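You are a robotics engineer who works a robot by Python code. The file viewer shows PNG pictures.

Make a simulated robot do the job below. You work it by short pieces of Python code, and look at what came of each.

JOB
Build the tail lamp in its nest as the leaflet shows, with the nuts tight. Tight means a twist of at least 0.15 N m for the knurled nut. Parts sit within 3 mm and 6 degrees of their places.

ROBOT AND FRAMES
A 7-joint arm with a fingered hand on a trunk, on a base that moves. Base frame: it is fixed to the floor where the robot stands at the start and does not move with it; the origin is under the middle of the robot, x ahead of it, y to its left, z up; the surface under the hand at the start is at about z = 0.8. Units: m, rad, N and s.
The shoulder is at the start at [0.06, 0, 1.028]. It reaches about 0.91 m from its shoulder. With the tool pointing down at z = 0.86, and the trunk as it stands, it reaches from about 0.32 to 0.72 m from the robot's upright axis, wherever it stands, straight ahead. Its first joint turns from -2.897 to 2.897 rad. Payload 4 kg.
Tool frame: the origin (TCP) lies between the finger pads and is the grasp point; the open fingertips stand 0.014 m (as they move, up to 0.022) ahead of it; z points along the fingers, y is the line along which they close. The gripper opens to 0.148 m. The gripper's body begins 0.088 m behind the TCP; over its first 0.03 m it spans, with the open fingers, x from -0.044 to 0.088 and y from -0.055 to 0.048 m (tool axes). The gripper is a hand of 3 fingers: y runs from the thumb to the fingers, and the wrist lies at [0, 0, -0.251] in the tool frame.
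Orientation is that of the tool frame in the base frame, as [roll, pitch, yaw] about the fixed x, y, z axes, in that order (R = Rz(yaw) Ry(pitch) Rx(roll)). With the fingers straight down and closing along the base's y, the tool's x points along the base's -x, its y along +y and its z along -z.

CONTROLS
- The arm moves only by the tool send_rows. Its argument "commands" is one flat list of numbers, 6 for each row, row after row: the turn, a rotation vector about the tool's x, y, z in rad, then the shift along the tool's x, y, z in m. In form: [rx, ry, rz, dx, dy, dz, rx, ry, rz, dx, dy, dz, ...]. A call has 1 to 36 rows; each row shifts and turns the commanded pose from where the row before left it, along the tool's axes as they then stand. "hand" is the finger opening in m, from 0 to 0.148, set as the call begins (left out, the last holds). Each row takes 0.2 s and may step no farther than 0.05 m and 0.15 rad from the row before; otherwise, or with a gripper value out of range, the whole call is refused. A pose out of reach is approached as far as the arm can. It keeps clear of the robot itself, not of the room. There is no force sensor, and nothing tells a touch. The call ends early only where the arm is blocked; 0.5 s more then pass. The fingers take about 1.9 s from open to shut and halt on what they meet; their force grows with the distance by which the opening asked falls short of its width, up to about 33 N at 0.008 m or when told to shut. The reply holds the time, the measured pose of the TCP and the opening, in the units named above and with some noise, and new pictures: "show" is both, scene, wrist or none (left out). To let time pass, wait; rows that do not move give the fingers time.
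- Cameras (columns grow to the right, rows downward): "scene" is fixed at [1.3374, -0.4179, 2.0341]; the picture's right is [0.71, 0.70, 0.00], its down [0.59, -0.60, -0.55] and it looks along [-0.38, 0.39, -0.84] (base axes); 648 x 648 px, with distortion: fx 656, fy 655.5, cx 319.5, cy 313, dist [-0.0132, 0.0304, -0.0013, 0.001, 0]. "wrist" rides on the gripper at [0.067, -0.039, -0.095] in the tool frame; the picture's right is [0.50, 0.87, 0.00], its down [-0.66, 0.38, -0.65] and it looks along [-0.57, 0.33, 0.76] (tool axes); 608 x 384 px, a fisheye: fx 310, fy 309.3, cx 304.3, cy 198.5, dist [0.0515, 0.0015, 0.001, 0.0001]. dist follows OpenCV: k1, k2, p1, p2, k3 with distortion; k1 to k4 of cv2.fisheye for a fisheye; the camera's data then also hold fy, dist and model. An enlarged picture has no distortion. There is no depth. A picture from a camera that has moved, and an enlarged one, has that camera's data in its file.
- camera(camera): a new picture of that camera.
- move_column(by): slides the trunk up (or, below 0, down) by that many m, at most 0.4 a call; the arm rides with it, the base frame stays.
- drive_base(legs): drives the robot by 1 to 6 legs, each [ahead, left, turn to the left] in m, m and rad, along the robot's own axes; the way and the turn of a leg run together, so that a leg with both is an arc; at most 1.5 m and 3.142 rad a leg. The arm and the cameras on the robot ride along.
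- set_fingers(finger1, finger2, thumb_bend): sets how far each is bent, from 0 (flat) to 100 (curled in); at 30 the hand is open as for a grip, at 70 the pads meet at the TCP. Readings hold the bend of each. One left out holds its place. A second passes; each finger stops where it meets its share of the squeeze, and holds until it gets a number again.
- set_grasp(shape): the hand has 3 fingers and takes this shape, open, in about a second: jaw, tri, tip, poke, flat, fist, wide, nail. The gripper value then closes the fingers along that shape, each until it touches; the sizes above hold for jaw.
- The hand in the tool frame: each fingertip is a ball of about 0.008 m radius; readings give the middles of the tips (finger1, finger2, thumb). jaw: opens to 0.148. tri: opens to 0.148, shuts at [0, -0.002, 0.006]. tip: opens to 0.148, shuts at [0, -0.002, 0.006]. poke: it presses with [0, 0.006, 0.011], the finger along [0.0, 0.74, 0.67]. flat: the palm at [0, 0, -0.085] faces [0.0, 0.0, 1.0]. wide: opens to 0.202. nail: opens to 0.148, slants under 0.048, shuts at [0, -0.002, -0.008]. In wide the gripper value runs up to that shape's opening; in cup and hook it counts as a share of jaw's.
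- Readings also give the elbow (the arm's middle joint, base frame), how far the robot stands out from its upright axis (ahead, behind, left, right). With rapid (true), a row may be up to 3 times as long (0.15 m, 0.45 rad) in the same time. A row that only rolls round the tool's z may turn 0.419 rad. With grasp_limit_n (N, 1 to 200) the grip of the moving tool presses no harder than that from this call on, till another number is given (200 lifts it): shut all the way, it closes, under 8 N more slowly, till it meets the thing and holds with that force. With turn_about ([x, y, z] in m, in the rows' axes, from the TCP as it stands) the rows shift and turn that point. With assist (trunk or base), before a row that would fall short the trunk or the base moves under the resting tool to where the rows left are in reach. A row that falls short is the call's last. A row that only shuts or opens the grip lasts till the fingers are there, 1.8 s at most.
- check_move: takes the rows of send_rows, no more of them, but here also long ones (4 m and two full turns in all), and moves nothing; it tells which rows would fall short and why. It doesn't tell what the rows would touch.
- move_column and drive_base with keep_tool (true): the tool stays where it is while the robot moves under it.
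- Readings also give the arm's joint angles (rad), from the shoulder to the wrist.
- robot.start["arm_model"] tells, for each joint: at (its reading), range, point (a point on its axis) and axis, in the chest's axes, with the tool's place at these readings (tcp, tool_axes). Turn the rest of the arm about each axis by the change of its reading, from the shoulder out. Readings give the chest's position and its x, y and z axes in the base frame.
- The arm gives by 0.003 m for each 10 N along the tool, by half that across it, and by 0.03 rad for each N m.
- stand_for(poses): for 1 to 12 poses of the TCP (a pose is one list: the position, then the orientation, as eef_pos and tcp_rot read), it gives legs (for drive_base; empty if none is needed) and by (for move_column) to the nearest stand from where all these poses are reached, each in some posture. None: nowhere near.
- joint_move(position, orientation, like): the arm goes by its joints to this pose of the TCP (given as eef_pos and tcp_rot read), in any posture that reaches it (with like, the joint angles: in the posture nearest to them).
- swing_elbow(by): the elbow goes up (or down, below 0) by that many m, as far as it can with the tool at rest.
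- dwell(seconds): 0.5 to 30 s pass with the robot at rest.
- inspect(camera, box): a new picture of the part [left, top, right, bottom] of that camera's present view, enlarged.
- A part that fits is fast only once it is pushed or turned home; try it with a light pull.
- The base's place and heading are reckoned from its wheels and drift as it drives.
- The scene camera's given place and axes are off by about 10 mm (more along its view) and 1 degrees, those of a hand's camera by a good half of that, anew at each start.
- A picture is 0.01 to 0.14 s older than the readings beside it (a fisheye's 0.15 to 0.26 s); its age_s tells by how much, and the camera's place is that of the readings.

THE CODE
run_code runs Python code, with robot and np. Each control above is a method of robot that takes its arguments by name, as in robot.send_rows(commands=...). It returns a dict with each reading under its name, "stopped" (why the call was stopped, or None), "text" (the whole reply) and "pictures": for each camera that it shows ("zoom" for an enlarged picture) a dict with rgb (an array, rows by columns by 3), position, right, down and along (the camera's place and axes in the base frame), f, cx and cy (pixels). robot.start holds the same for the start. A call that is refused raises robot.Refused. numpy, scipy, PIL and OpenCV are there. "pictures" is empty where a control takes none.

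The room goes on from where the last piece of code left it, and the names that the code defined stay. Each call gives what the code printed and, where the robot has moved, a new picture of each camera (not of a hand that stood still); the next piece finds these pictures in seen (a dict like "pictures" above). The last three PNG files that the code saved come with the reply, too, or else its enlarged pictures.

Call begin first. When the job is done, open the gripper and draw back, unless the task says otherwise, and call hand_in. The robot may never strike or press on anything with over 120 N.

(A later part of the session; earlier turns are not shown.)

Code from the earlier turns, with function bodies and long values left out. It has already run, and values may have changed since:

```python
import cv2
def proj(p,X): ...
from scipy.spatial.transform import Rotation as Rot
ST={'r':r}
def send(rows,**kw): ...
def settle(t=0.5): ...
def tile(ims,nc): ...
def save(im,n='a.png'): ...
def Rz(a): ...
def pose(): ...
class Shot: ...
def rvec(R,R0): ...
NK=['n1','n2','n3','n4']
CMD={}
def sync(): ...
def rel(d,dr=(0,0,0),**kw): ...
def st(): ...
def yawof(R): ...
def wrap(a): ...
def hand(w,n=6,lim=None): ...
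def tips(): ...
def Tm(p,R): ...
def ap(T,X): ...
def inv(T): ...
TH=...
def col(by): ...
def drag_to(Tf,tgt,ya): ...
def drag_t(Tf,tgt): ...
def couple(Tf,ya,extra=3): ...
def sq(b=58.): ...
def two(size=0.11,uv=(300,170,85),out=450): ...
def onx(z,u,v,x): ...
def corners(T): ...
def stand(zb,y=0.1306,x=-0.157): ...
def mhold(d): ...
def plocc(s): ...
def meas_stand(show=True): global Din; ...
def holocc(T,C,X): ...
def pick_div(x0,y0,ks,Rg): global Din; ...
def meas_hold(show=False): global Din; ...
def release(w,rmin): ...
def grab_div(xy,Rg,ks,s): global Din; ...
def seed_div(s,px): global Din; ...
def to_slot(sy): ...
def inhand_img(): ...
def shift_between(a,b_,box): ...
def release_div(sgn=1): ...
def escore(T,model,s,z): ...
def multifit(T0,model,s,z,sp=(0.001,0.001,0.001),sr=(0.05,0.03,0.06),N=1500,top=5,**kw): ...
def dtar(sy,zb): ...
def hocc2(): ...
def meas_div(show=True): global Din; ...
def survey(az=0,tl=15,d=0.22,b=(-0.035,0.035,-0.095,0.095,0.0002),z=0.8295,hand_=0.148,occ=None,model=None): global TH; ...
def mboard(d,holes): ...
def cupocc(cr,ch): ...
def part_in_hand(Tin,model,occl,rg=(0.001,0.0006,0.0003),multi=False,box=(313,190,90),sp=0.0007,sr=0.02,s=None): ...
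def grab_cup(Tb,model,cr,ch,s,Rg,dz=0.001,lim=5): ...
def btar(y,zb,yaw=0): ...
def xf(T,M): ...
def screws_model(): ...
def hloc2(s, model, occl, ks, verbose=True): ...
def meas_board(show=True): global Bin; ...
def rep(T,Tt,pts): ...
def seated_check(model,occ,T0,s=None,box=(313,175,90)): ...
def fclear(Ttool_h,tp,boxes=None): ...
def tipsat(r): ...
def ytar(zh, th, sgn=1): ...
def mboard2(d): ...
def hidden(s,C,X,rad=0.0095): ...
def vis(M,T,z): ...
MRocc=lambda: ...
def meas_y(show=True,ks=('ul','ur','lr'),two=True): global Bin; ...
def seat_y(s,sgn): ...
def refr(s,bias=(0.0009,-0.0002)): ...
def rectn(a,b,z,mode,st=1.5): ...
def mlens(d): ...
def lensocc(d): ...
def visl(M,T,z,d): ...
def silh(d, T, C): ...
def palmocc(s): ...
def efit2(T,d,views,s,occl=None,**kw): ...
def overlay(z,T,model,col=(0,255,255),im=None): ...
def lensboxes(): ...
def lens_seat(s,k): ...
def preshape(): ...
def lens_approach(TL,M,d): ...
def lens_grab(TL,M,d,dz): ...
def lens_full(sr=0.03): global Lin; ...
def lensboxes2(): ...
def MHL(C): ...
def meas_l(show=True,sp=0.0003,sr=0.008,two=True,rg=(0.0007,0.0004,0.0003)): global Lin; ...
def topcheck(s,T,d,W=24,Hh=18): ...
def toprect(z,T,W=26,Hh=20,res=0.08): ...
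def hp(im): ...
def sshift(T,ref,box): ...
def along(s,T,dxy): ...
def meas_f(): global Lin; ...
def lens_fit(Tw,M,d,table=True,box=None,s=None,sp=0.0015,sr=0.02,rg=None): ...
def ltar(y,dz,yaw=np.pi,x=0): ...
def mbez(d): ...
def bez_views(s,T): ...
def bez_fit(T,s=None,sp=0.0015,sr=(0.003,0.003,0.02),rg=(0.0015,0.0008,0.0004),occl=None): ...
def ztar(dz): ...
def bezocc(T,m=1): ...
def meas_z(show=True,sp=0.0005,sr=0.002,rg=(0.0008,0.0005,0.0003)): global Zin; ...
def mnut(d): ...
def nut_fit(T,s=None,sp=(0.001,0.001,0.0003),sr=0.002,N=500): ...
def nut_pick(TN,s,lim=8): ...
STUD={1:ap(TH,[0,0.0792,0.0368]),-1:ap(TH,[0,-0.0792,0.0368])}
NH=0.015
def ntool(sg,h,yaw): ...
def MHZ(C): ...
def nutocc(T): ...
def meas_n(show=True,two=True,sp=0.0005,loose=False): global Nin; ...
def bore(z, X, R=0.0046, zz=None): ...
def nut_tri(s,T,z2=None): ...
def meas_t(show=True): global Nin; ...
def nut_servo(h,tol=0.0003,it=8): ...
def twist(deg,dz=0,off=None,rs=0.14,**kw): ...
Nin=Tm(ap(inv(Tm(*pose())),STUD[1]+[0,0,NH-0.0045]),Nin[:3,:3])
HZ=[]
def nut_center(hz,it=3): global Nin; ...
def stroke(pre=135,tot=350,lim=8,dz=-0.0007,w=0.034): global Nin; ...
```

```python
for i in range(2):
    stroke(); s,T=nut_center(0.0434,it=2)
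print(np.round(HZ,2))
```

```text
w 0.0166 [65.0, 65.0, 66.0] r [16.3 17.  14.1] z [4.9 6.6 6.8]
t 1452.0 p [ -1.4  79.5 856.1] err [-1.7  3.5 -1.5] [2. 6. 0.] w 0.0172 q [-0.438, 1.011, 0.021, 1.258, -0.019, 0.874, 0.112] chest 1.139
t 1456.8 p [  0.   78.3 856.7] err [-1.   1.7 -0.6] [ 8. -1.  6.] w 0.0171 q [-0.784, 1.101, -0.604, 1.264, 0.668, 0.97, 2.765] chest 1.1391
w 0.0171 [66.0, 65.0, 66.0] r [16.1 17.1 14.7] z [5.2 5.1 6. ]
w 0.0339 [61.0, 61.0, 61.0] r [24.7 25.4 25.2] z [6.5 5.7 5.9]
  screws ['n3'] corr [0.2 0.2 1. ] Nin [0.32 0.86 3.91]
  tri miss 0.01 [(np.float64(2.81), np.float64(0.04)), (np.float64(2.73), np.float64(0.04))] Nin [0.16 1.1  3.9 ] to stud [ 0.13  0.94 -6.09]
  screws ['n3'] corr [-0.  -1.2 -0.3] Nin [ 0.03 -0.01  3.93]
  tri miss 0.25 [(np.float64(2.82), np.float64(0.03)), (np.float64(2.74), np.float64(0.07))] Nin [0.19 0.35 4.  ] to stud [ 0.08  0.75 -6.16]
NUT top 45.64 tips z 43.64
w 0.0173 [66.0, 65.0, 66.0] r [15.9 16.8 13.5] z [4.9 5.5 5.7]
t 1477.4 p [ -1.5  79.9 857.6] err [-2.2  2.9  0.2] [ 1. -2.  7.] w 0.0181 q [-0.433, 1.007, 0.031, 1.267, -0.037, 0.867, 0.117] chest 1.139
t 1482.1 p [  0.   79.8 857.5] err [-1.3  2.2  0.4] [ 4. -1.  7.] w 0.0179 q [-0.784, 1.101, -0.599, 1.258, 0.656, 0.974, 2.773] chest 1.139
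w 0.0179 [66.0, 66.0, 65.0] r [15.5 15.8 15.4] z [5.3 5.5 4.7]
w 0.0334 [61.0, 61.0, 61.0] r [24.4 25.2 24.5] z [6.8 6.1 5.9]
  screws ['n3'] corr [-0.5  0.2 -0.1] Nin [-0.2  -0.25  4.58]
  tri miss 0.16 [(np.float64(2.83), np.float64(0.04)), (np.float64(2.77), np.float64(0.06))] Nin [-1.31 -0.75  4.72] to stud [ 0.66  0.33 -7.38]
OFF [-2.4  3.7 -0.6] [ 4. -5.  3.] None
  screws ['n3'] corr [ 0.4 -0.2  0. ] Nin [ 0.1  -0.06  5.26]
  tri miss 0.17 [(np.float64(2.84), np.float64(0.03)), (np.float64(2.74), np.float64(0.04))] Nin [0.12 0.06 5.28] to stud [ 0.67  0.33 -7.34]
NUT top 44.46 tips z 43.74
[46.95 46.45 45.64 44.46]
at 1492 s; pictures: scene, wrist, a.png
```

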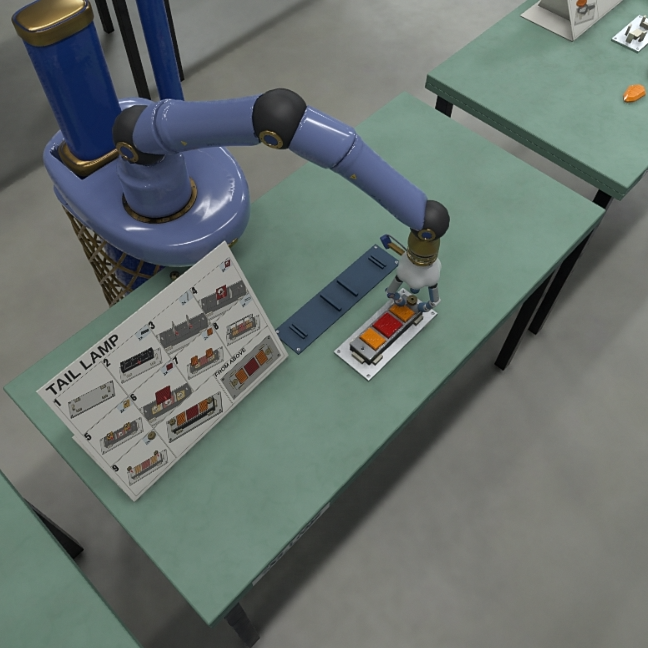

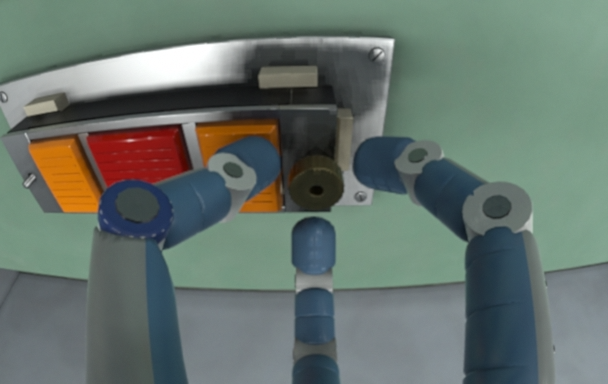

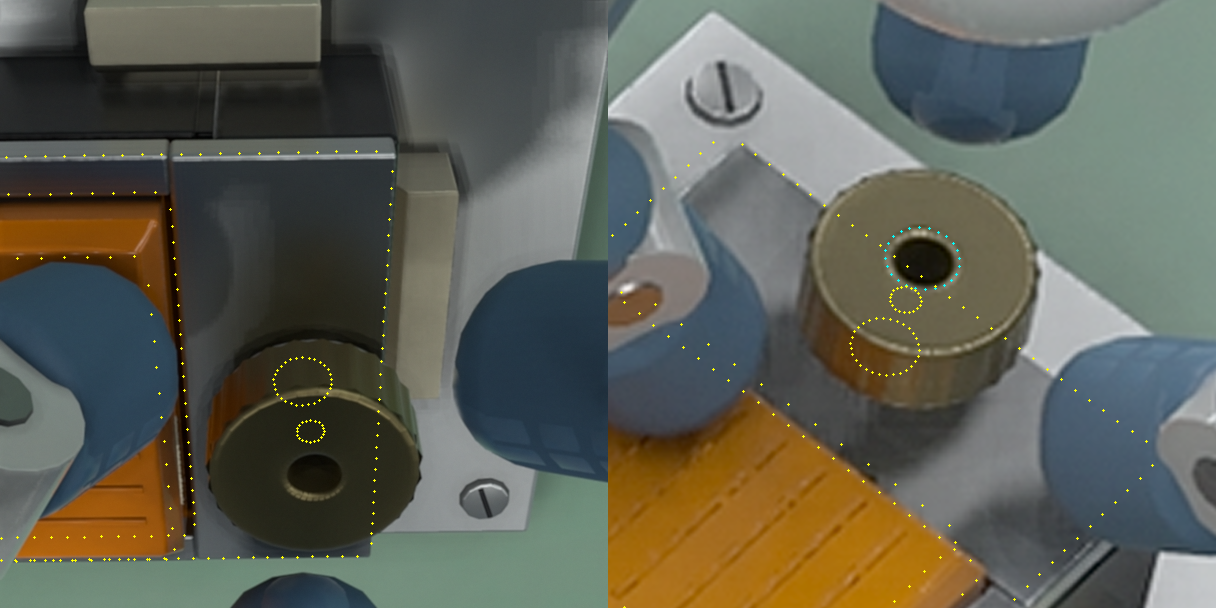

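```python
def unwrap_nut(z,X,R,r0=0.0100,r1=0.0122,zz=-0.0004):
    # angles are counted about world z from the direction R[:,0]
    a0=np.arctan2(R[1,0],R[0,0]); an=a0+np.arange(720)*np.pi/360; rr=np.linspace(r0,r1,44); A,Rr=np.meshgrid(an,rr)
    P=np.stack([X[0]+Rr.ravel()*np.cos(A.ravel()),X[1]+Rr.ravel()*np.sin(A.ravel()),np.full(A.size,X[2]+zz)],1)
    m=proj(z,P).reshape(44,720,2).astype(np.float32); return cv2.remap(z['rgb'],m[...,0],m[...,1],cv2.INTER_CUBIC)
def side_nut(z,X,R):
    a0=np.arctan2(R[1,0],R[0,0]); an=a0+np.arange(720)*np.pi/360; zz=np.linspace(0.001,-0.010,60); A,Z=np.meshgrid(an,zz)
    P=np.stack([X[0]+0.0113*np.cos(A.ravel()),X[1]+0.0113*np.sin(A.ravel()),X[2]+Z.ravel()],1)
    m=proj(z,P).reshape(60,720,2).astype(np.float32); return cv2.remap(z['rgb'],m[...,0],m[...,1],cv2.INTER_CUBIC)
s.zoom('n',T[:3,3]-[0,0,0.003],0.032); z=s.z['n']; U=unwrap_nut(z,T[:3,3],s.R); S_=side_nut(z,T[:3,3],s.R)
g=lambda im:(255*(im/255.)**0.5).astype(np.uint8)
save(cv2.resize(np.vstack([g(U),g(S_)]),None,fx=2,fy=3,interpolation=cv2.INTER_CUBIC)); save(g(z['rgb']),'b.png')
for row in [20,24,28,32]:
    v=np.log(U[row].astype(float).sum(1)+10); F=np.abs(np.fft.rfft(v)); print(row,np.argsort(-F[14:60])[:4]+14,np.sort(-F[14:60])[:4].round(1))
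```

```text
20 [23 25 26 24] [-29.  -27.  -26.2 -24.1]
24 [23 25 21 19] [-40.5 -38.7 -37.4 -36.3]
28 [25 23 20 22] [-29.7 -27.8 -23.6 -19.8]
32 [25 26 27 24] [-20.7 -17.3 -14.1 -11.1]
at 1492 s; pictures: a.png, b.png
```

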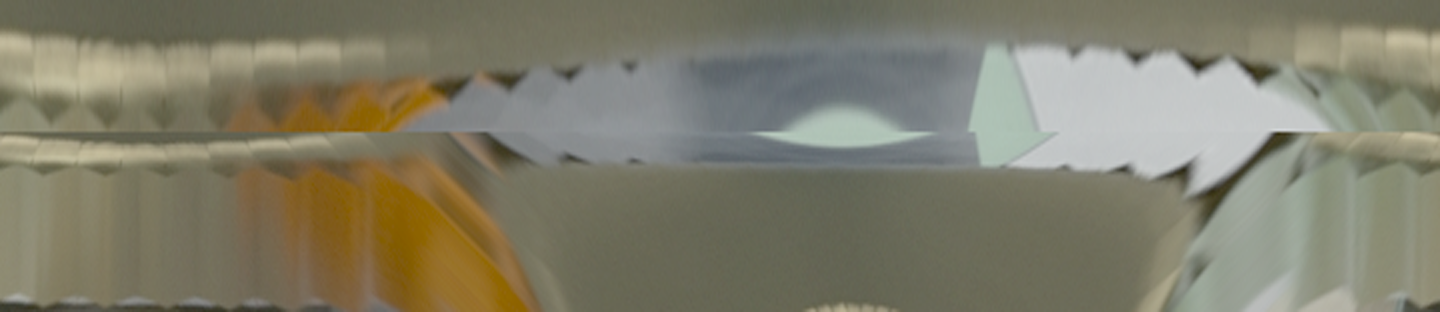

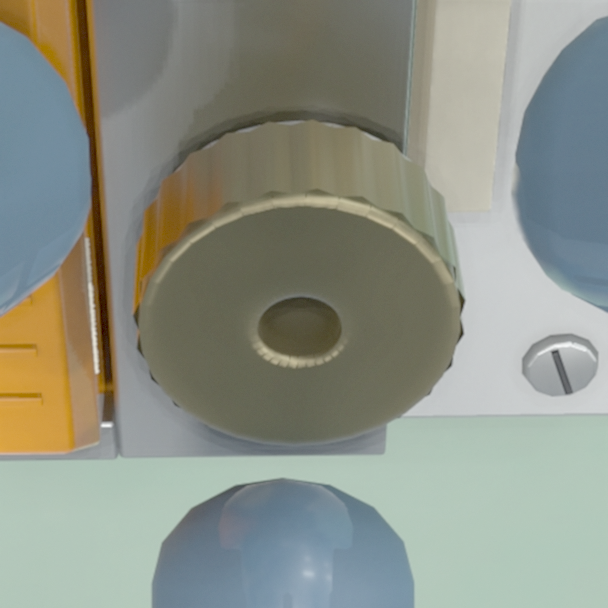

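```python
def knurl(s=None,show=False):
    s=s or Shot(); X=ap(Tm(s.p,s.R),Nin[:3,3]); s.zoom('n',X-[0,0,0.003],0.032); z=s.z['n']
    b=bore(z,X-[0,0,0.00065]); X=b[0]+[0,0,0.00065]; S_=side_nut(z,X,s.R); v=np.log(S_.astype(float).sum(2)+10)
    th=np.arange(720)*0.5; w=np.where((th>2)&(th<58),np.sin((th-2)/56*np.pi)**2,0); v=v-((v*w).sum(1)/w.sum())[:,None]; F=(v*w*np.exp(-1j*np.radians(th)*24)).sum(1)/w.sum()
    f=F[8:15]; f=f[np.argsort(-abs(f))[:3]].mean(); ph=(-np.degrees(np.angle(f))/24)%15
    return ph,abs(f),(255*(S_[:,:130]/255.)**0.5).astype(np.uint8),ap(inv(Tm(s.p,s.R)),X)
def turn_watch(steps,deg=-37.5,dz=-0.0001):
    off=Nin[:3,3]*[1,1,0]; ims=[]; P=[]
    for k in range(steps+1):
        if k: twist(deg,dz=dz,off=off)
        settle(); ph,a,im,X=knurl(); ims.append(im); P.append(ph); e=rvec(pose()[1],CMD['R'])
        print(k,'yaw %.0f'%np.degrees(yawof(CMD['R'])),'phase %.1f amp %.3f'%(ph,a),'nut',(X*1e3).round(1),'rot err %.0f'%(e[2]*1e3),'q7',ST['r']['joint angles'][6])
    save(cv2.resize(np.vstack(ims),None,fx=4,fy=1.5,interpolation=cv2.INTER_CUBIC)); return P
s,T=nut_center(0.0428,it=1); twist(135); hand(0.0,6,lim=8); turn_watch(9); tips()
```

```text
screws ['n3'] corr [ 0.4 -0.2  0.1] Nin [ 0.25 -0.1   5.74]
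  tri miss 0.15 [(np.float64(2.84), np.float64(0.03)), (np.float64(2.76), np.float64(0.06))] Nin [0.11 0.1  5.29] to stud [ 0.7   0.35 -7.31]
OFF [-2.3  3.8 -0.2] [ 4. -5.  3.] None
  screws ['n3'] corr [ 0.3 -0.4  0.1] Nin [ 0.32 -0.29  4.56]
  tri miss 0.19 [(np.float64(2.83), np.float64(0.03)), (np.float64(2.76), np.float64(0.05))] Nin [ 0.31 -0.15  4.79] to stud [ 0.64  0.4  -7.43]
NUT top 44.37 tips z 43.16
w 0.0168 [66.0, 65.0, 66.0] r [16.6 18.1 15.4] z [4.9 6.1 6.6]
0 yaw 104 phase 3.2 amp 0.088 nut [-1.4  2.   4.8] rot err 4 q7 -2.553
1 yaw 67 phase 9.5 amp 0.055 nut [-1.3  2.   4.8] rot err 7 q7 -1.969
2 yaw 29 phase 1.6 amp 0.063 nut [-0.6  1.9  4.8] rot err 12 q7 -1.403
3 yaw -8 phase 14.9 amp 0.032 nut [-0.4  0.5  4.8] rot err 11 q7 -0.829
4 yaw -46 phase 5.2 amp 0.028 nut [-0.7 -0.3  4.8] rot err 8 q7 -0.269
5 yaw -83 phase 1.1 amp 0.119 nut [-0.8  1.7  4.8] rot err 8 q7 0.29
6 yaw -121 phase 6.6 amp 0.123 nut [-0.7  1.7  4.8] rot err 6 q7 0.852
7 yaw -158 phase 14.2 amp 0.109 nut [-1.2  0.6  4.8] rot err 4 q7 1.417
8 yaw 164 phase 12.1 amp 0.073 nut [-0.6 -0.3  4.8] rot err 12 q7 1.983
9 yaw 127 phase 4.8 amp 0.029 nut [ 1.1 -0.2  4.8] rot err 9 q7 2.573
w 0.0152 [66.0, 65.0, 67.0] r [15.7 18.  13.6] z [4.9 6.1 4.9]
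at 1524 s; pictures: scene, wrist, a.png
```

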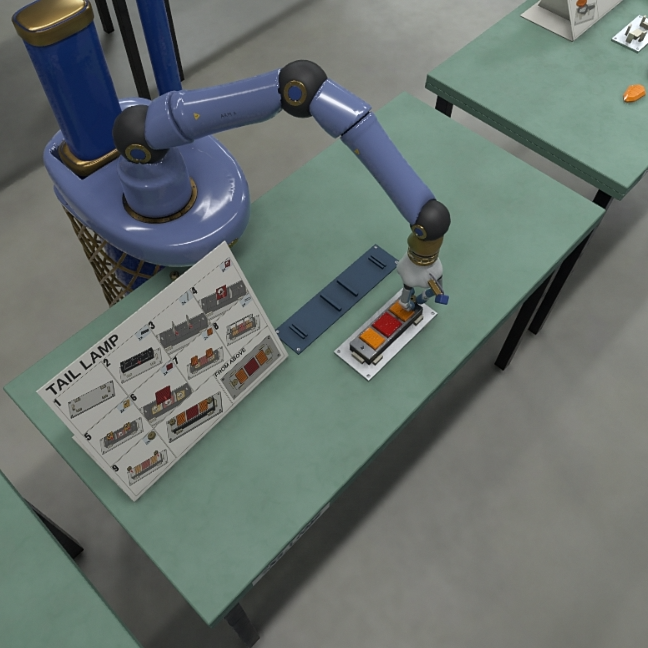

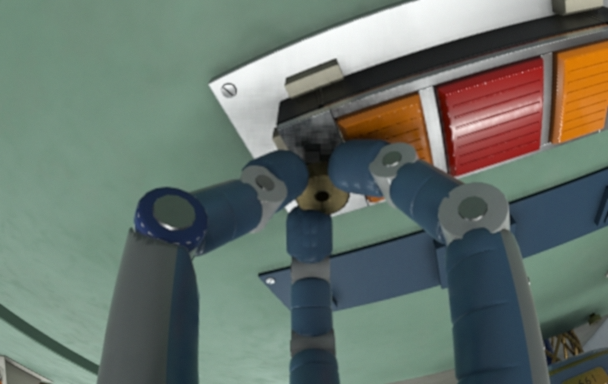

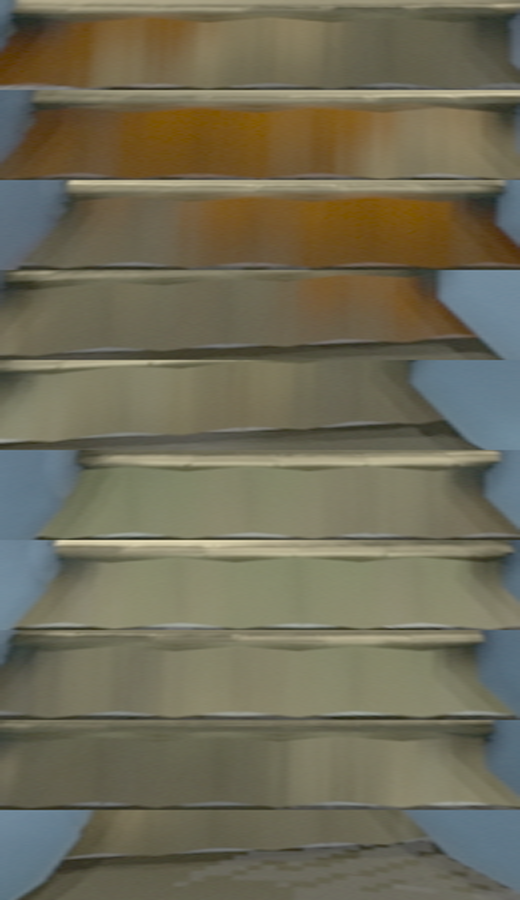

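```python
release(0.036,22); twist(173,dz=0.0015,off=[0,0,0])
bore0=bore
def bore(z,X,R=0.0046):
    res=0.0001; n=70; xs=np.arange(-n,n+1)*res; Xg,Yg=np.meshgrid(xs,xs); P=np.stack([X[0]+Xg.ravel(),X[1]+Yg.ravel(),np.full(Xg.size,X[2])],1)
    m=proj(z,P).reshape(len(xs),len(xs),2).astype(np.float32); g=np.log(cv2.remap(z['rgb'],m[...,0],m[...,1],cv2.INTER_LINEAR).astype(np.float32).sum(2)+15)
    k=np.hypot(*np.meshgrid(np.arange(-36,37),np.arange(-36,37)))*res; a=((k>0.0029)&(k<0.0036)); b=(k<0.0026)&(k>0.0015); K=(a/a.sum()-b/b.sum()).astype(np.float32)
    c=cv2.matchTemplate(g,K,cv2.TM_CCORR); j,i=np.unravel_index(c.argmax(),c.shape); return bore0(z,X+np.array([i+36-n,j+36-n,0])*res,R)
Nin=Tm(ap(inv(Tm(*pose())),STUD[1]+[0.0005,0.0003,0.0076]),Nin[:3,:3]); print(np.degrees(yawof(CMD['R'])))
twist(29,off=[0,0,0]); Nin=Tm(ap(inv(Tm(*pose())),STUD[1]+[0.0005,0.0003,0.0076]),Nin[:3,:3]); s,T=nut_center(0.0435); st()
```

```text
w 0.0374 [58.0, 60.0, 60.0] r [29.6 25.8 26.3] z [7.1 6.  6. ]
-60.499999999999964
  screws ['n3'] corr [1.7 0.  0.2] Nin [ 0.92 -0.54  6.59]
  tri miss 0.11 [(np.float64(2.82), np.float64(0.04)), (np.float64(2.75), np.float64(0.06))] Nin [ 1.73 -0.89  6.75] to stud [ 0.14  0.12 -6.9 ]
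  screws ['n3'] corr [ 0.3 -0.3 -0.2] Nin [-0.16  0.11  4.99]
  tri miss 0.04 [(np.float64(2.79), np.float64(0.05)), (np.float64(2.76), np.float64(0.05))] Nin [-0.07 -0.02  4.16] to stud [ 0.11  0.09 -6.94]
NUT top 44.86 tips z 43.02
t 1534.3 p [ -0.6  79.  856.8] err [0.2 2.9 1.3] [5. 1. 3.] w 0.0365 q [-0.335, 1.016, 0.195, 1.269, -0.213, 0.874, -0.464] chest 1.139
at 1534 s; pictures: scene, wrist, a.png
```

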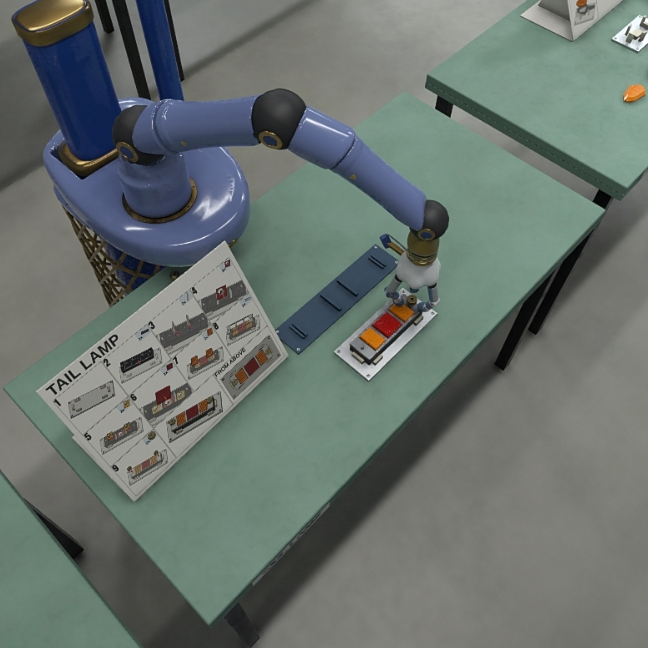

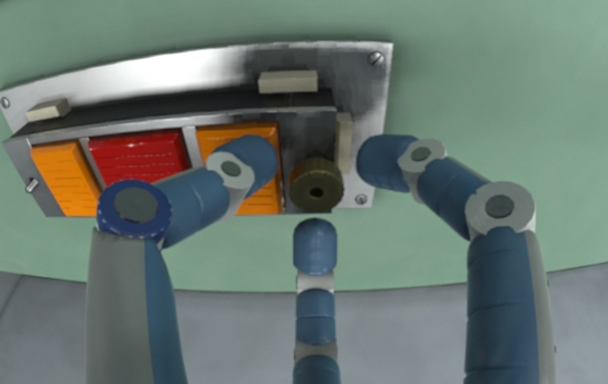

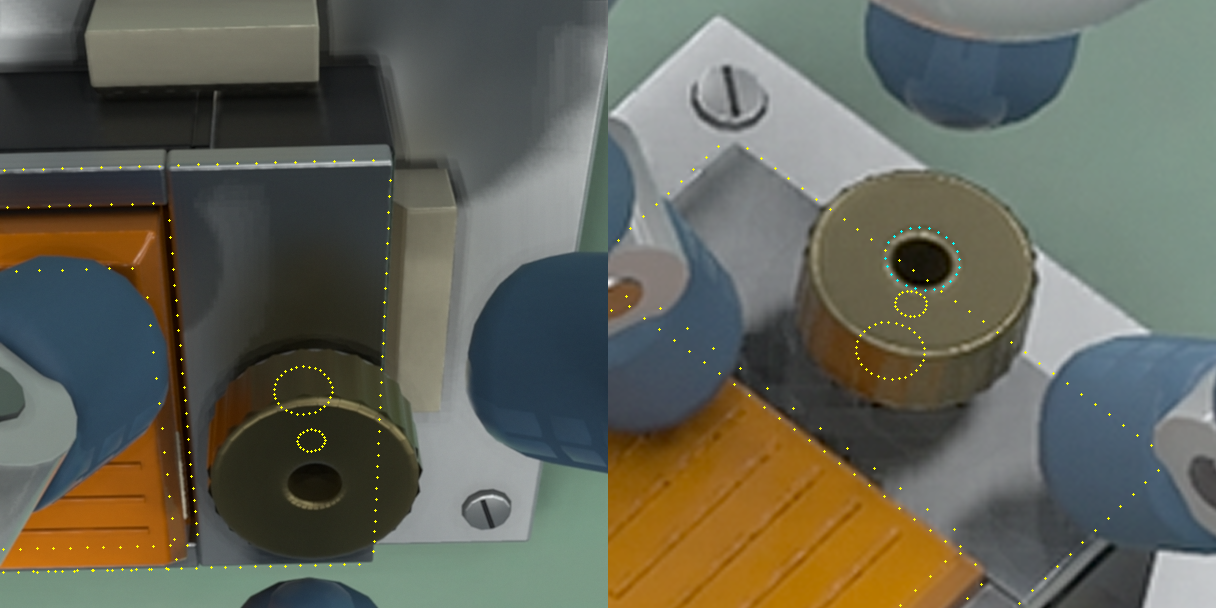

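```python
def kworld(ref=None):
    settle(); s=Shot(); ph,a,im,X=knurl(s); s.locate(NK,search=0.003,verbose=False)
    yw=np.degrees(np.arctan2(s.R0[1,0],s.R0[0,0])); return (ph+yw)%15,a,im,X,s
def tighten(lim,steps=6,deg=-5,w=0.03,back=True):
    global Nin
    ims=[]; prev=None; tot=0; P=[]
    def rd(tag):
        nonlocal prev,tot
        ph,a,im,X,s=kworld(); ims.append(im)
        if prev is not None: d=(ph-prev+10)%15-10; tot+=d
        prev=ph; Tp=np.array(ST['r']['fingertips'])*1e3; lat=np.mean(wrap(np.arctan2(Tp[:,1],Tp[:,0])-np.radians([30,150,-90]))*np.hypot(Tp[:,0],Tp[:,1]))
        print(tag,'yaw %.1f'%np.degrees(yawof(CMD['R'])),'nut turned %.1f'%tot,'amp %.2f'%a,'nut',(X*1e3).round(1),'rot err %.0f'%(rvec(pose()[1],CMD['R'])[2]*1e3),'r',np.hypot(Tp[:,0],Tp[:,1]).round(1),'z',Tp[:,2].round(1),'lat %.1f'%lat); return s
    rd('open '); send([[0]*6]*6,hand=0.0,grasp_limit_n=lim); s=rd('shut '); a=s.z['n']['rgb']
    for k in range(steps): twist(deg,off=[0,0,0]); s=rd('turn ')
    b=s.z['n']['rgb']
    for i in range(4):
        Tp=np.array(send([[0]*6]*4,hand=w)['fingertips'])*1e3
        if np.hypot(Tp[:,0],Tp[:,1]).min()>20.5: break
    rd('freed')
    if back: twist(-deg*steps,off=[0,0,0]); rd('back ')
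    g=lambda im:(255*(im/255.)**0.7).astype(np.uint8); save(tile([g(a),g(b),cv2.resize(np.vstack(ims),(300,608))],3)); return tot
twist(-14,off=[0,0,0]); hand(0.03,4); col(-0.0013); Nin=Tm([0,0,0.003],Nin[:3,:3])
tighten(16)
```

```text
w 0.0305 [62.0, 62.0, 62.0] r [22.7 23.7 22.1] z [6.3 6.4 5.9]
open  yaw -45.5 nut turned 0.0 amp 0.11 nut [ 0.4 -0.4  3. ] rot err 7 r [22.7 23.7 22.8] z [6.3 6.4 6.6] lat -0.1
shut  yaw -45.5 nut turned -0.2 amp 0.11 nut [-1.  1.  3.] rot err 7 r [15.9 17.1 15.4] z [5.5 5.1 4.9] lat -0.1
turn  yaw -50.5 nut turned -0.4 amp 0.12 nut [-0.6  0.6  3. ] rot err 6 r [14.8 16.  15.4] z [4.5 5.7 4.9] lat -0.8
turn  yaw -55.5 nut turned -1.0 amp 0.11 nut [-0.3  0.7  3. ] rot err 9 r [15.7 16.2 15.4] z [4.9 4.9 4.9] lat -0.2
turn  yaw -60.5 nut turned -1.5 amp 0.11 nut [0.4 2.2 3. ] rot err 9 r [17.4 14.9 14.1] z [6.4 5.1 4.7] lat 1.0
turn  yaw -65.5 nut turned -1.5 amp 0.12 nut [1.  2.8 3. ] rot err 4 r [17.1 15.3 12.6] z [5.8 4.7 3.6] lat -0.3
turn  yaw -70.5 nut turned -1.8 amp 0.17 nut [1.3 3.  3. ] rot err 8 r [17.1 14.2 12.9] z [5.8 5.1 3.8] lat -0.7
turn  yaw -75.5 nut turned -2.9 amp 0.10 nut [0.1 3.  3. ] rot err 6 r [17.7 15.7 13.9] z [4.5 5.  5. ] lat -0.5
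freed yaw -75.5 nut turned -1.1 amp 0.12 nut [-1.1  0.8  3. ] rot err 4 r [22.7 22.7 23.3] z [4.8 6.2 5.6] lat -0.1
back  yaw -45.5 nut turned -0.5 amp 0.10 nut [ 1.2 -0.2  3. ] rot err 6 r [22.7 23.6 23.8] z [4.8 5.5 5.9] lat 0.4
at 1557 s; pictures: scene, wrist, a.png
```

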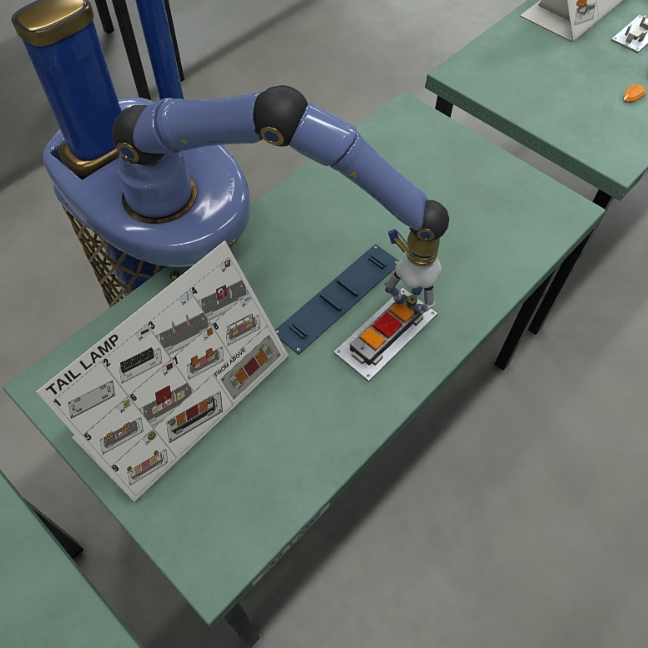

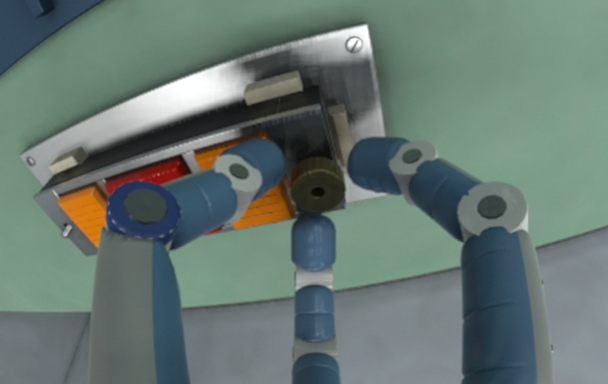

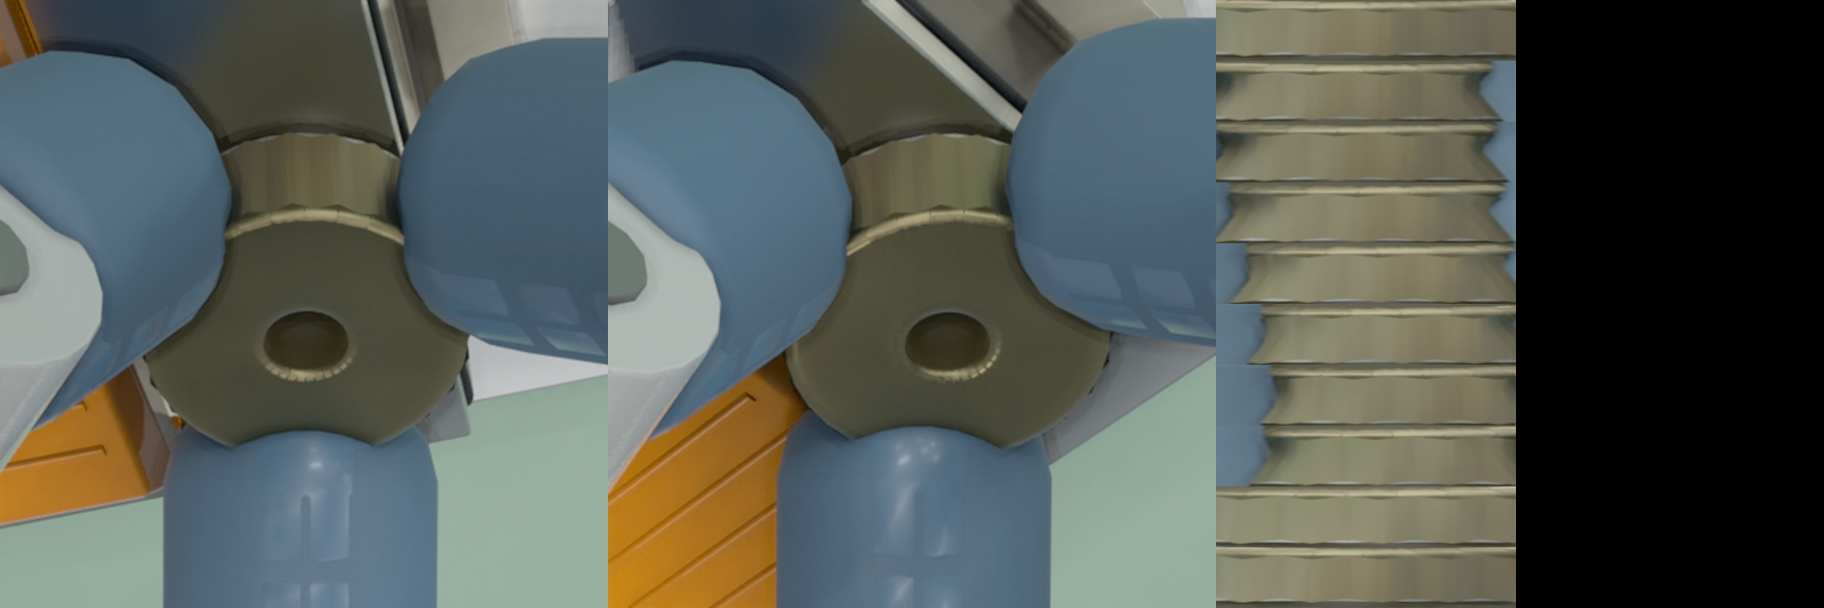

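```python
def camlag():
    settle(); s=Shot(); s.locate(NK+['r1','r2','r3','r4'],search=0.003,verbose=False); e=rvec(s.R,CMD['R']); return s,e*1e3,(s.p-CMD['p'])*1e3,[o[0] for o in s.obs]
def lagrun(lim=None,steps=5,deg=-5,w=0.03):
    out=[]
    if lim: send([[0]*6]*7,hand=0.0,grasp_limit_n=lim)
    for k in range(steps+1):
        if k: twist(deg,off=[0,0,0])
        s,e,d,ks=camlag(); Tp=np.array(ST['r']['fingertips'])*1e3; out.append(e[2]); print(lim,k,'lag',e.round(1),'d',d.round(1),ks,'read',(rvec(pose()[1],CMD['R'])[2]*1e3).round(0),'r',np.hypot(Tp[:,0],Tp[:,1]).round(1))
    if lim:
        release(w,20.5); s,e,d,ks=camlag(); print('freed lag',e.round(1),'d',d.round(1))
    twist(-deg*steps,off=[0,0,0]); return out
a=lagrun(None); b=lagrun(16); save(np.zeros((8,8,3),np.uint8))
```

```text
None 0 lag [ 1.7 -3.6  8.4] d [0.8 1.9 2.5] ['n1', 'n2'] read 6.0 r [22.7 23.6 23.8]
None 1 lag [-3.4 -2.7 12.7] d [0.7 1.8 2.8] ['n2'] read 12.0 r [22.7 23.6 22.8]
None 2 lag [ 1.2 -1.9  9.5] d [0.5 1.7 3. ] ['n2'] read 11.0 r [22.7 23.6 22.8]
None 3 lag [-2.3 -1.6  4.9] d [0.8 1.4 2.3] ['n2'] read 5.0 r [22.7 23.3 22.8]
None 4 lag [ 2.3 -0.3  6.8] d [0.2 2.4 0.9] ['n2'] read 7.0 r [22.7 21.5 23.4]
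None 5 lag [ 3.  -3.4 10.5] d [-0.2  3.4  1.4] ['n2'] read 11.0 r [22.7 22.8 23.4]
16 0 lag [ 4.7 -3.4  5.3] d [0.5 2.2 0.3] ['n1', 'n2'] read 5.0 r [16.1 17.1 14.5]
16 1 lag [ 3.  -1.8  8.3] d [0.3 2.  0.6] ['n1', 'n2'] read 8.0 r [17.  16.6 13.5]
16 2 lag [ 3.7 -1.8  5.9] d [0.6 1.7 0.5] ['n2'] read 6.0 r [17.5 15.3 13.9]
16 3 lag [3.4 0.  4.3] d [0.2 1.4 0.4] ['n2'] read 4.0 r [17.1 14.8 12.8]
16 4 lag [ 3.5 -0.3  9.9] d [-0.3  1.   0.4] ['n2'] read 9.0 r [18.3 15.  12.8]
16 5 lag [ 3.1  1.8 10.8] d [-0.2  1.   0.4] ['n2'] read 11.0 r [17.4 15.2 12.8]
w 0.0285 [62.0, 63.0, 63.0] r [23.5 20.6 23.5] z [5.7 5.7 6.9]
freed lag [ 3.1 -0.8  7.2] d [0.2 2.5 1.8]
at 1583 s; pictures: scene, wrist, a.png
```

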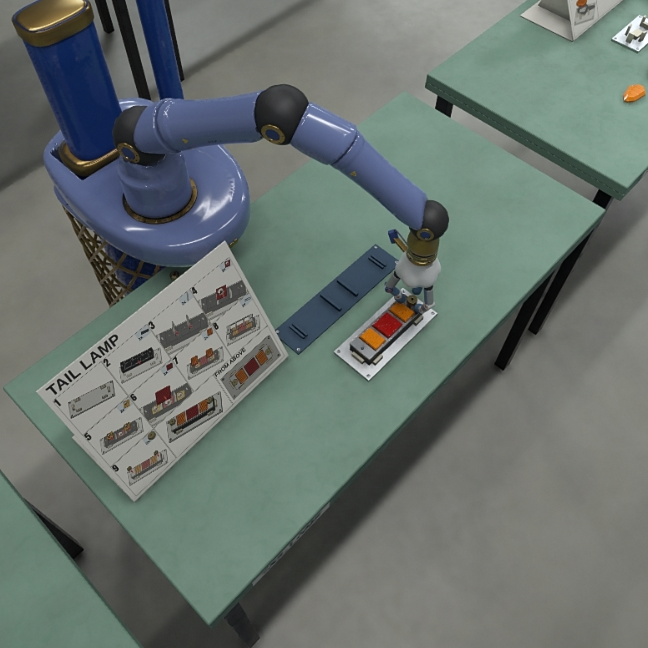

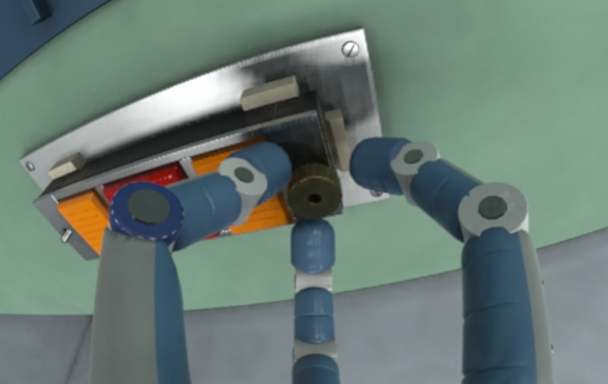

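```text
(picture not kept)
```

```python
rel([0,0,0.006],hand=0.034); twist(-119.5,off=[0,0,0]); print(np.degrees(yawof(CMD['R'])))
s,e,d,ks=camlag(); print(e.round(1),d.round(1),ks)
NX=STUD[1]+[0.0001,0.0001,0.008]
rel(np.r_[NX[:2],TH[2,3]+0.0423+0.006]-s.p,hand=0.026); send([[0]*6]*3)
s,e,d,ks=camlag(); print(e.round(1),d.round(1),ks,'tips z %.1f'%((s.p[2]-0.006-TH[2,3])*1e3),(s.p-NX)[:2]*1e3); tips()
Nin=Tm(ap(inv(Tm(s.p,s.R)),NX),Nin[:3,:3]); save(s.w['rgb'])
```

```text
-164.99999999999997
[5.4 0.6 7.9] [-0.4  1.7  0.2] ['n3', 'r1', 'r2', 'r3', 'r4']
[5.  0.6 8.2] [-0.1  1.6  0.1] ['n2', 'n3', 'r1', 'r2', 'r3', 'r4'] tips z 42.2 [ 0.25057638 -0.03487443]
w 0.0255 [63.0, 63.0, 63.0] r [20.2 20.8 21.4] z [6.  5.9 6.2]
at 1590 s; pictures: scene, wrist, a.png
```

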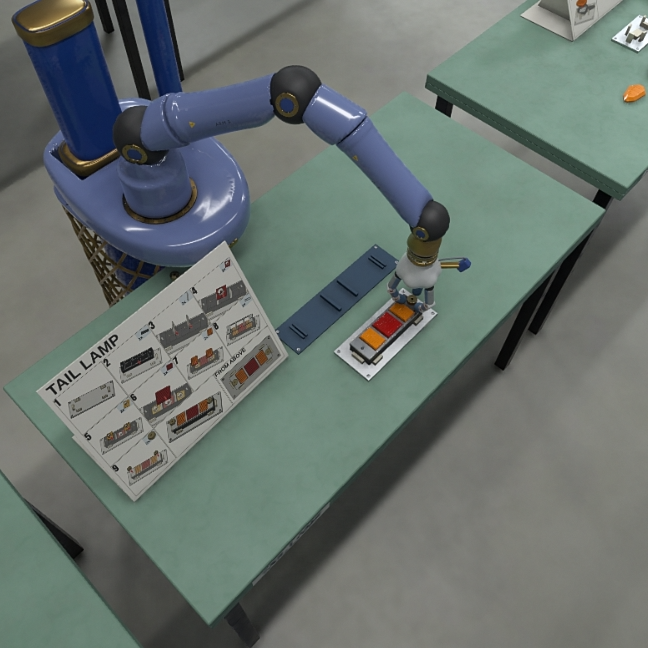

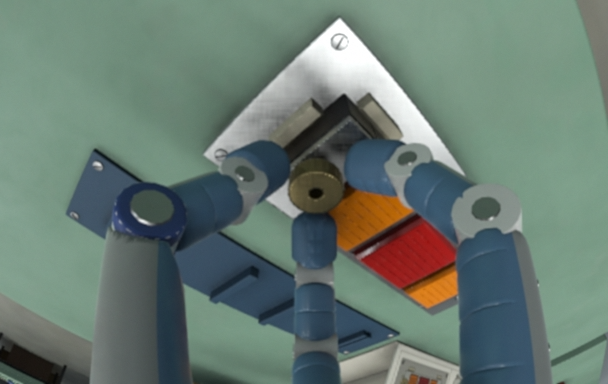

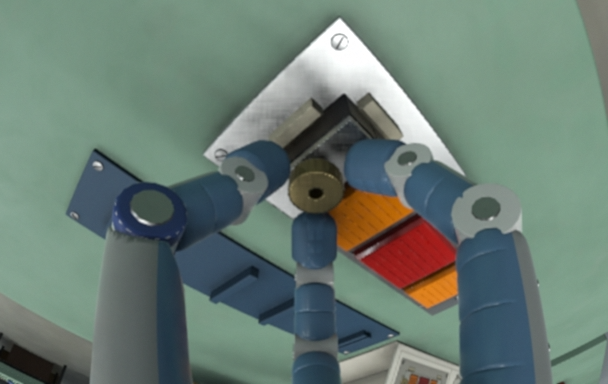

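```python
KN=dict(prev=None,tot=0)
def rd(tag):
    s,e,d,ks=camlag(); global Nin
    Nin=Tm(ap(inv(Tm(s.p,s.R)),NX),Nin[:3,:3]); ph,a,im,X=knurl(s); ph=(ph+np.degrees(np.arctan2(s.R[1,0],s.R[0,0])))%15
    if KN['prev'] is not None: KN['tot']+=(ph-KN['prev']+11)%15-11
    KN['prev']=ph; Tp=np.array(ST['r']['fingertips'])*1e3
    print(tag,'yaw %.0f'%np.degrees(yawof(CMD['R'])),'nut %.1f (%.2f)'%(KN['tot'],a),'lag',e.round(1),'d',d.round(1),len(ks),'r',np.hypot(Tp[:,0],Tp[:,1]).round(1),'z',Tp[:,2].round(1),'X',(X*1e3).round(1)); return s,e
def torque_stroke(lim,steps=3,deg=-5,w=0.026):
    rd('open '); send([[0]*6]*7,hand=0.0,grasp_limit_n=lim); s,e=rd('shut '); a=s.z['n']['rgb']
    for k in range(steps): twist(deg,off=[0,0,0]); s,e1=rd('turn ')
    b=s.z['n']['rgb']
    for i in range(3):
        Tp=np.array(send([[0]*6]*4,hand=w)['fingertips'])*1e3
        if np.hypot(Tp[:,0],Tp[:,1]).min()>19.5: break
    s,e2=rd('freed'); print('SPRING-BACK %.1f mrad -> %.2f Nm'%(e1[2]-e2[2],(e1[2]-e2[2])/30))
    twist(-deg*steps,off=[0,0,0]); g=lambda im:(255*(im/255.)**0.7).astype(np.uint8); save(tile([g(a),g(b)],2))
torque_stroke(25)
```

```text
open  yaw -165 nut 0.0 (0.10) lag [5.  0.6 8.2] d [-0.1  1.7  0.1] 6 r [20.2 20.8 21.4] z [6.  5.9 6.2] X [-0.1 -0.2  3.4]
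shut  yaw -165 nut 0.4 (0.10) lag [5.2 1.  7.8] d [ 0.1  2.1 -0.4] 6 r [13.8 15.7 13.8] z [4.5 4.3 4.5] X [-1.5  0.8  2.9]
turn  yaw -170 nut 0.1 (0.10) lag [5.1 0.3 6.2] d [0.2 2.1 0.1] 6 r [13.9 16.3 13.8] z [5.1 4.9 4.5] X [-1.7  1.3  3.4]
turn  yaw -175 nut -1.3 (0.11) lag [4.8 0.6 8.1] d [ 0.4  2.2 -1. ] 6 r [13.9 16.  13.8] z [5.1 5.1 4.5] X [-0.8  0.6  2.3]
turn  yaw -180 nut -5.9 (0.07) lag [ 5.  -0.2 12.1] d [-0.1  1.9 -0.6] 2 r [13.9 16.5 13.8] z [5.1 4.9 4.5] X [-1.4  0.7  2.7]
freed yaw -180 nut -4.4 (0.08) lag [ 5.9 -0.2  5.5] d [-0.4  1.5  0.2] 3 r [19.4 20.5 20.9] z [6.2 6.2 4.9] X [-0.2  0.1  3.5]
SPRING-BACK 6.6 mrad -> 0.22 Nm
at 1605 s; pictures: scene, wrist, a.png
```

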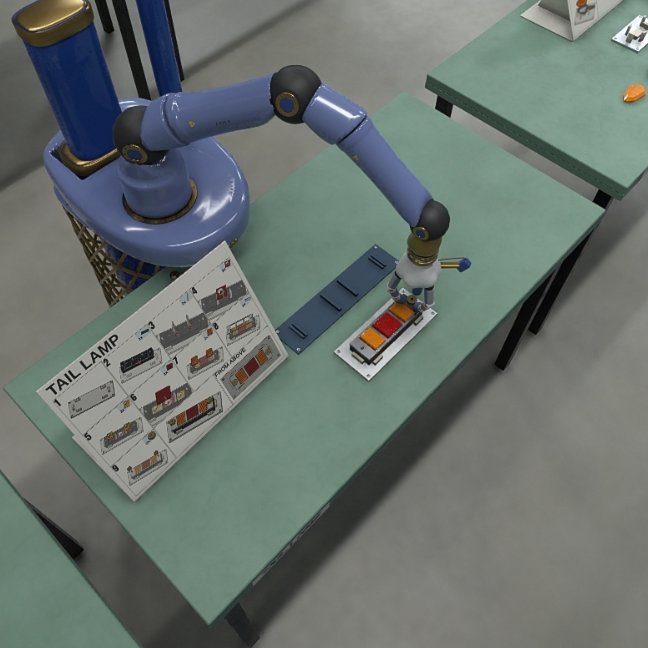

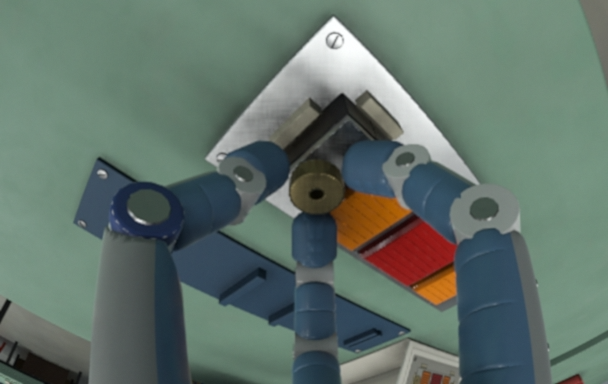

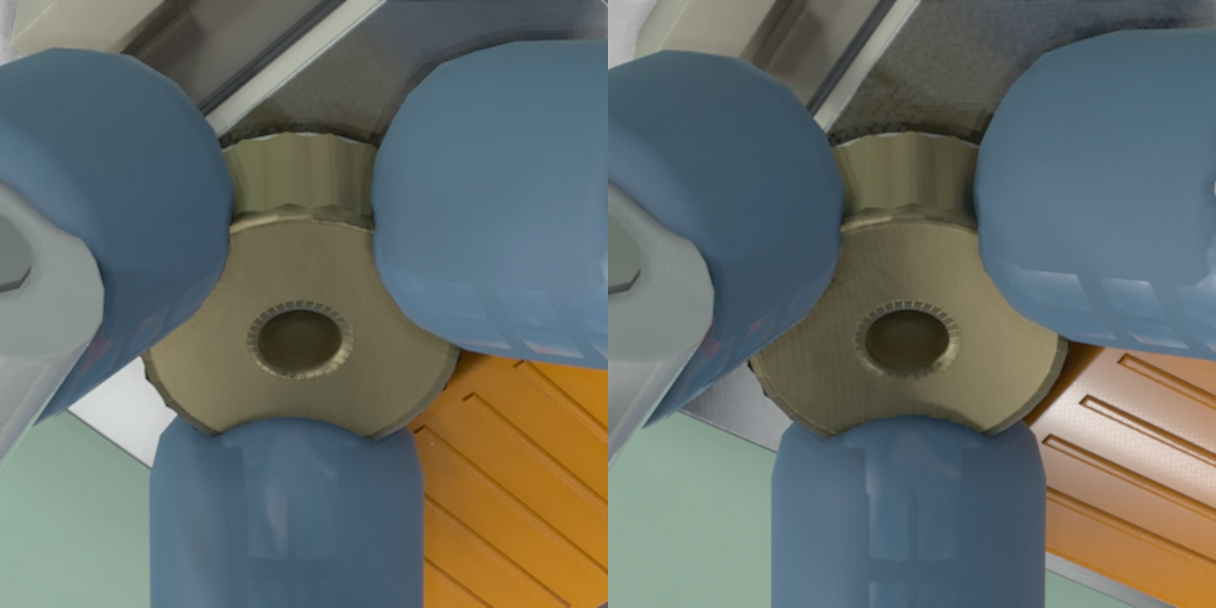

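```python
twist(15,off=[0,0,0]); torque_stroke(25,steps=5)
```

```text
open  yaw -150 nut -4.0 (0.11) lag [3.2 3.4 3.7] d [-0.4  2.   0.5] 4 r [19.4 20.6 20.9] z [6.2 6.5 4.9] X [-0.1  0.3  3.8]
shut  yaw -150 nut -3.5 (0.11) lag [3.1 2.7 2.4] d [-0.4  1.7 -0.1] 4 r [14.3 15.1 14.8] z [4.6 3.4 3.6] X [ 0.6 -0.2  3.2]
turn  yaw -155 nut -4.9 (0.11) lag [ 2.7  2.9 10.4] d [-0.1  1.2  0.1] 5 r [14.  14.5 16.4] z [4.9 3.4 5.3] X [-0.  -1.5  3.4]
turn  yaw -160 nut -13.9 (0.10) lag [ 1.3  1.8 12.4] d [0.3 0.6 0.6] 5 r [14.2 14.3 17.1] z [3.8 5.2 5. ] X [-1.4 -2.2  3.9]
turn  yaw -165 nut -18.7 (0.09) lag [ 1.7  1.7 11.5] d [0.2 0.5 0.4] 5 r [12.2 14.3 17.1] z [4.6 5.2 5. ] X [-1.2 -2.1  3.6]
turn  yaw -170 nut -22.6 (0.09) lag [ 0.8  0.9 15.9] d [0.1 0.5 0.2] 6 r [13.3 14.3 17.1] z [3.9 5.2 5. ] X [-1.2 -2.   3.5]
turn  yaw -175 nut -27.2 (0.09) lag [-0.8  1.7 17.9] d [0.1 0.4 0. ] 6 r [13.3 14.3 17.1] z [3.9 5.2 5. ] X [-1.  -2.1  3.3]
freed yaw -175 nut -26.7 (0.09) lag [-1.1 -0.1  6.6] d [-0.3  1.4  0.3] 3 r [15.2 16.7 17.8] z [3.8 5.  5. ] X [-0.2 -1.2  3.5]
SPRING-BACK 11.3 mrad -> 0.38 Nm
at 1625 s; pictures: scene, wrist, a.png
```

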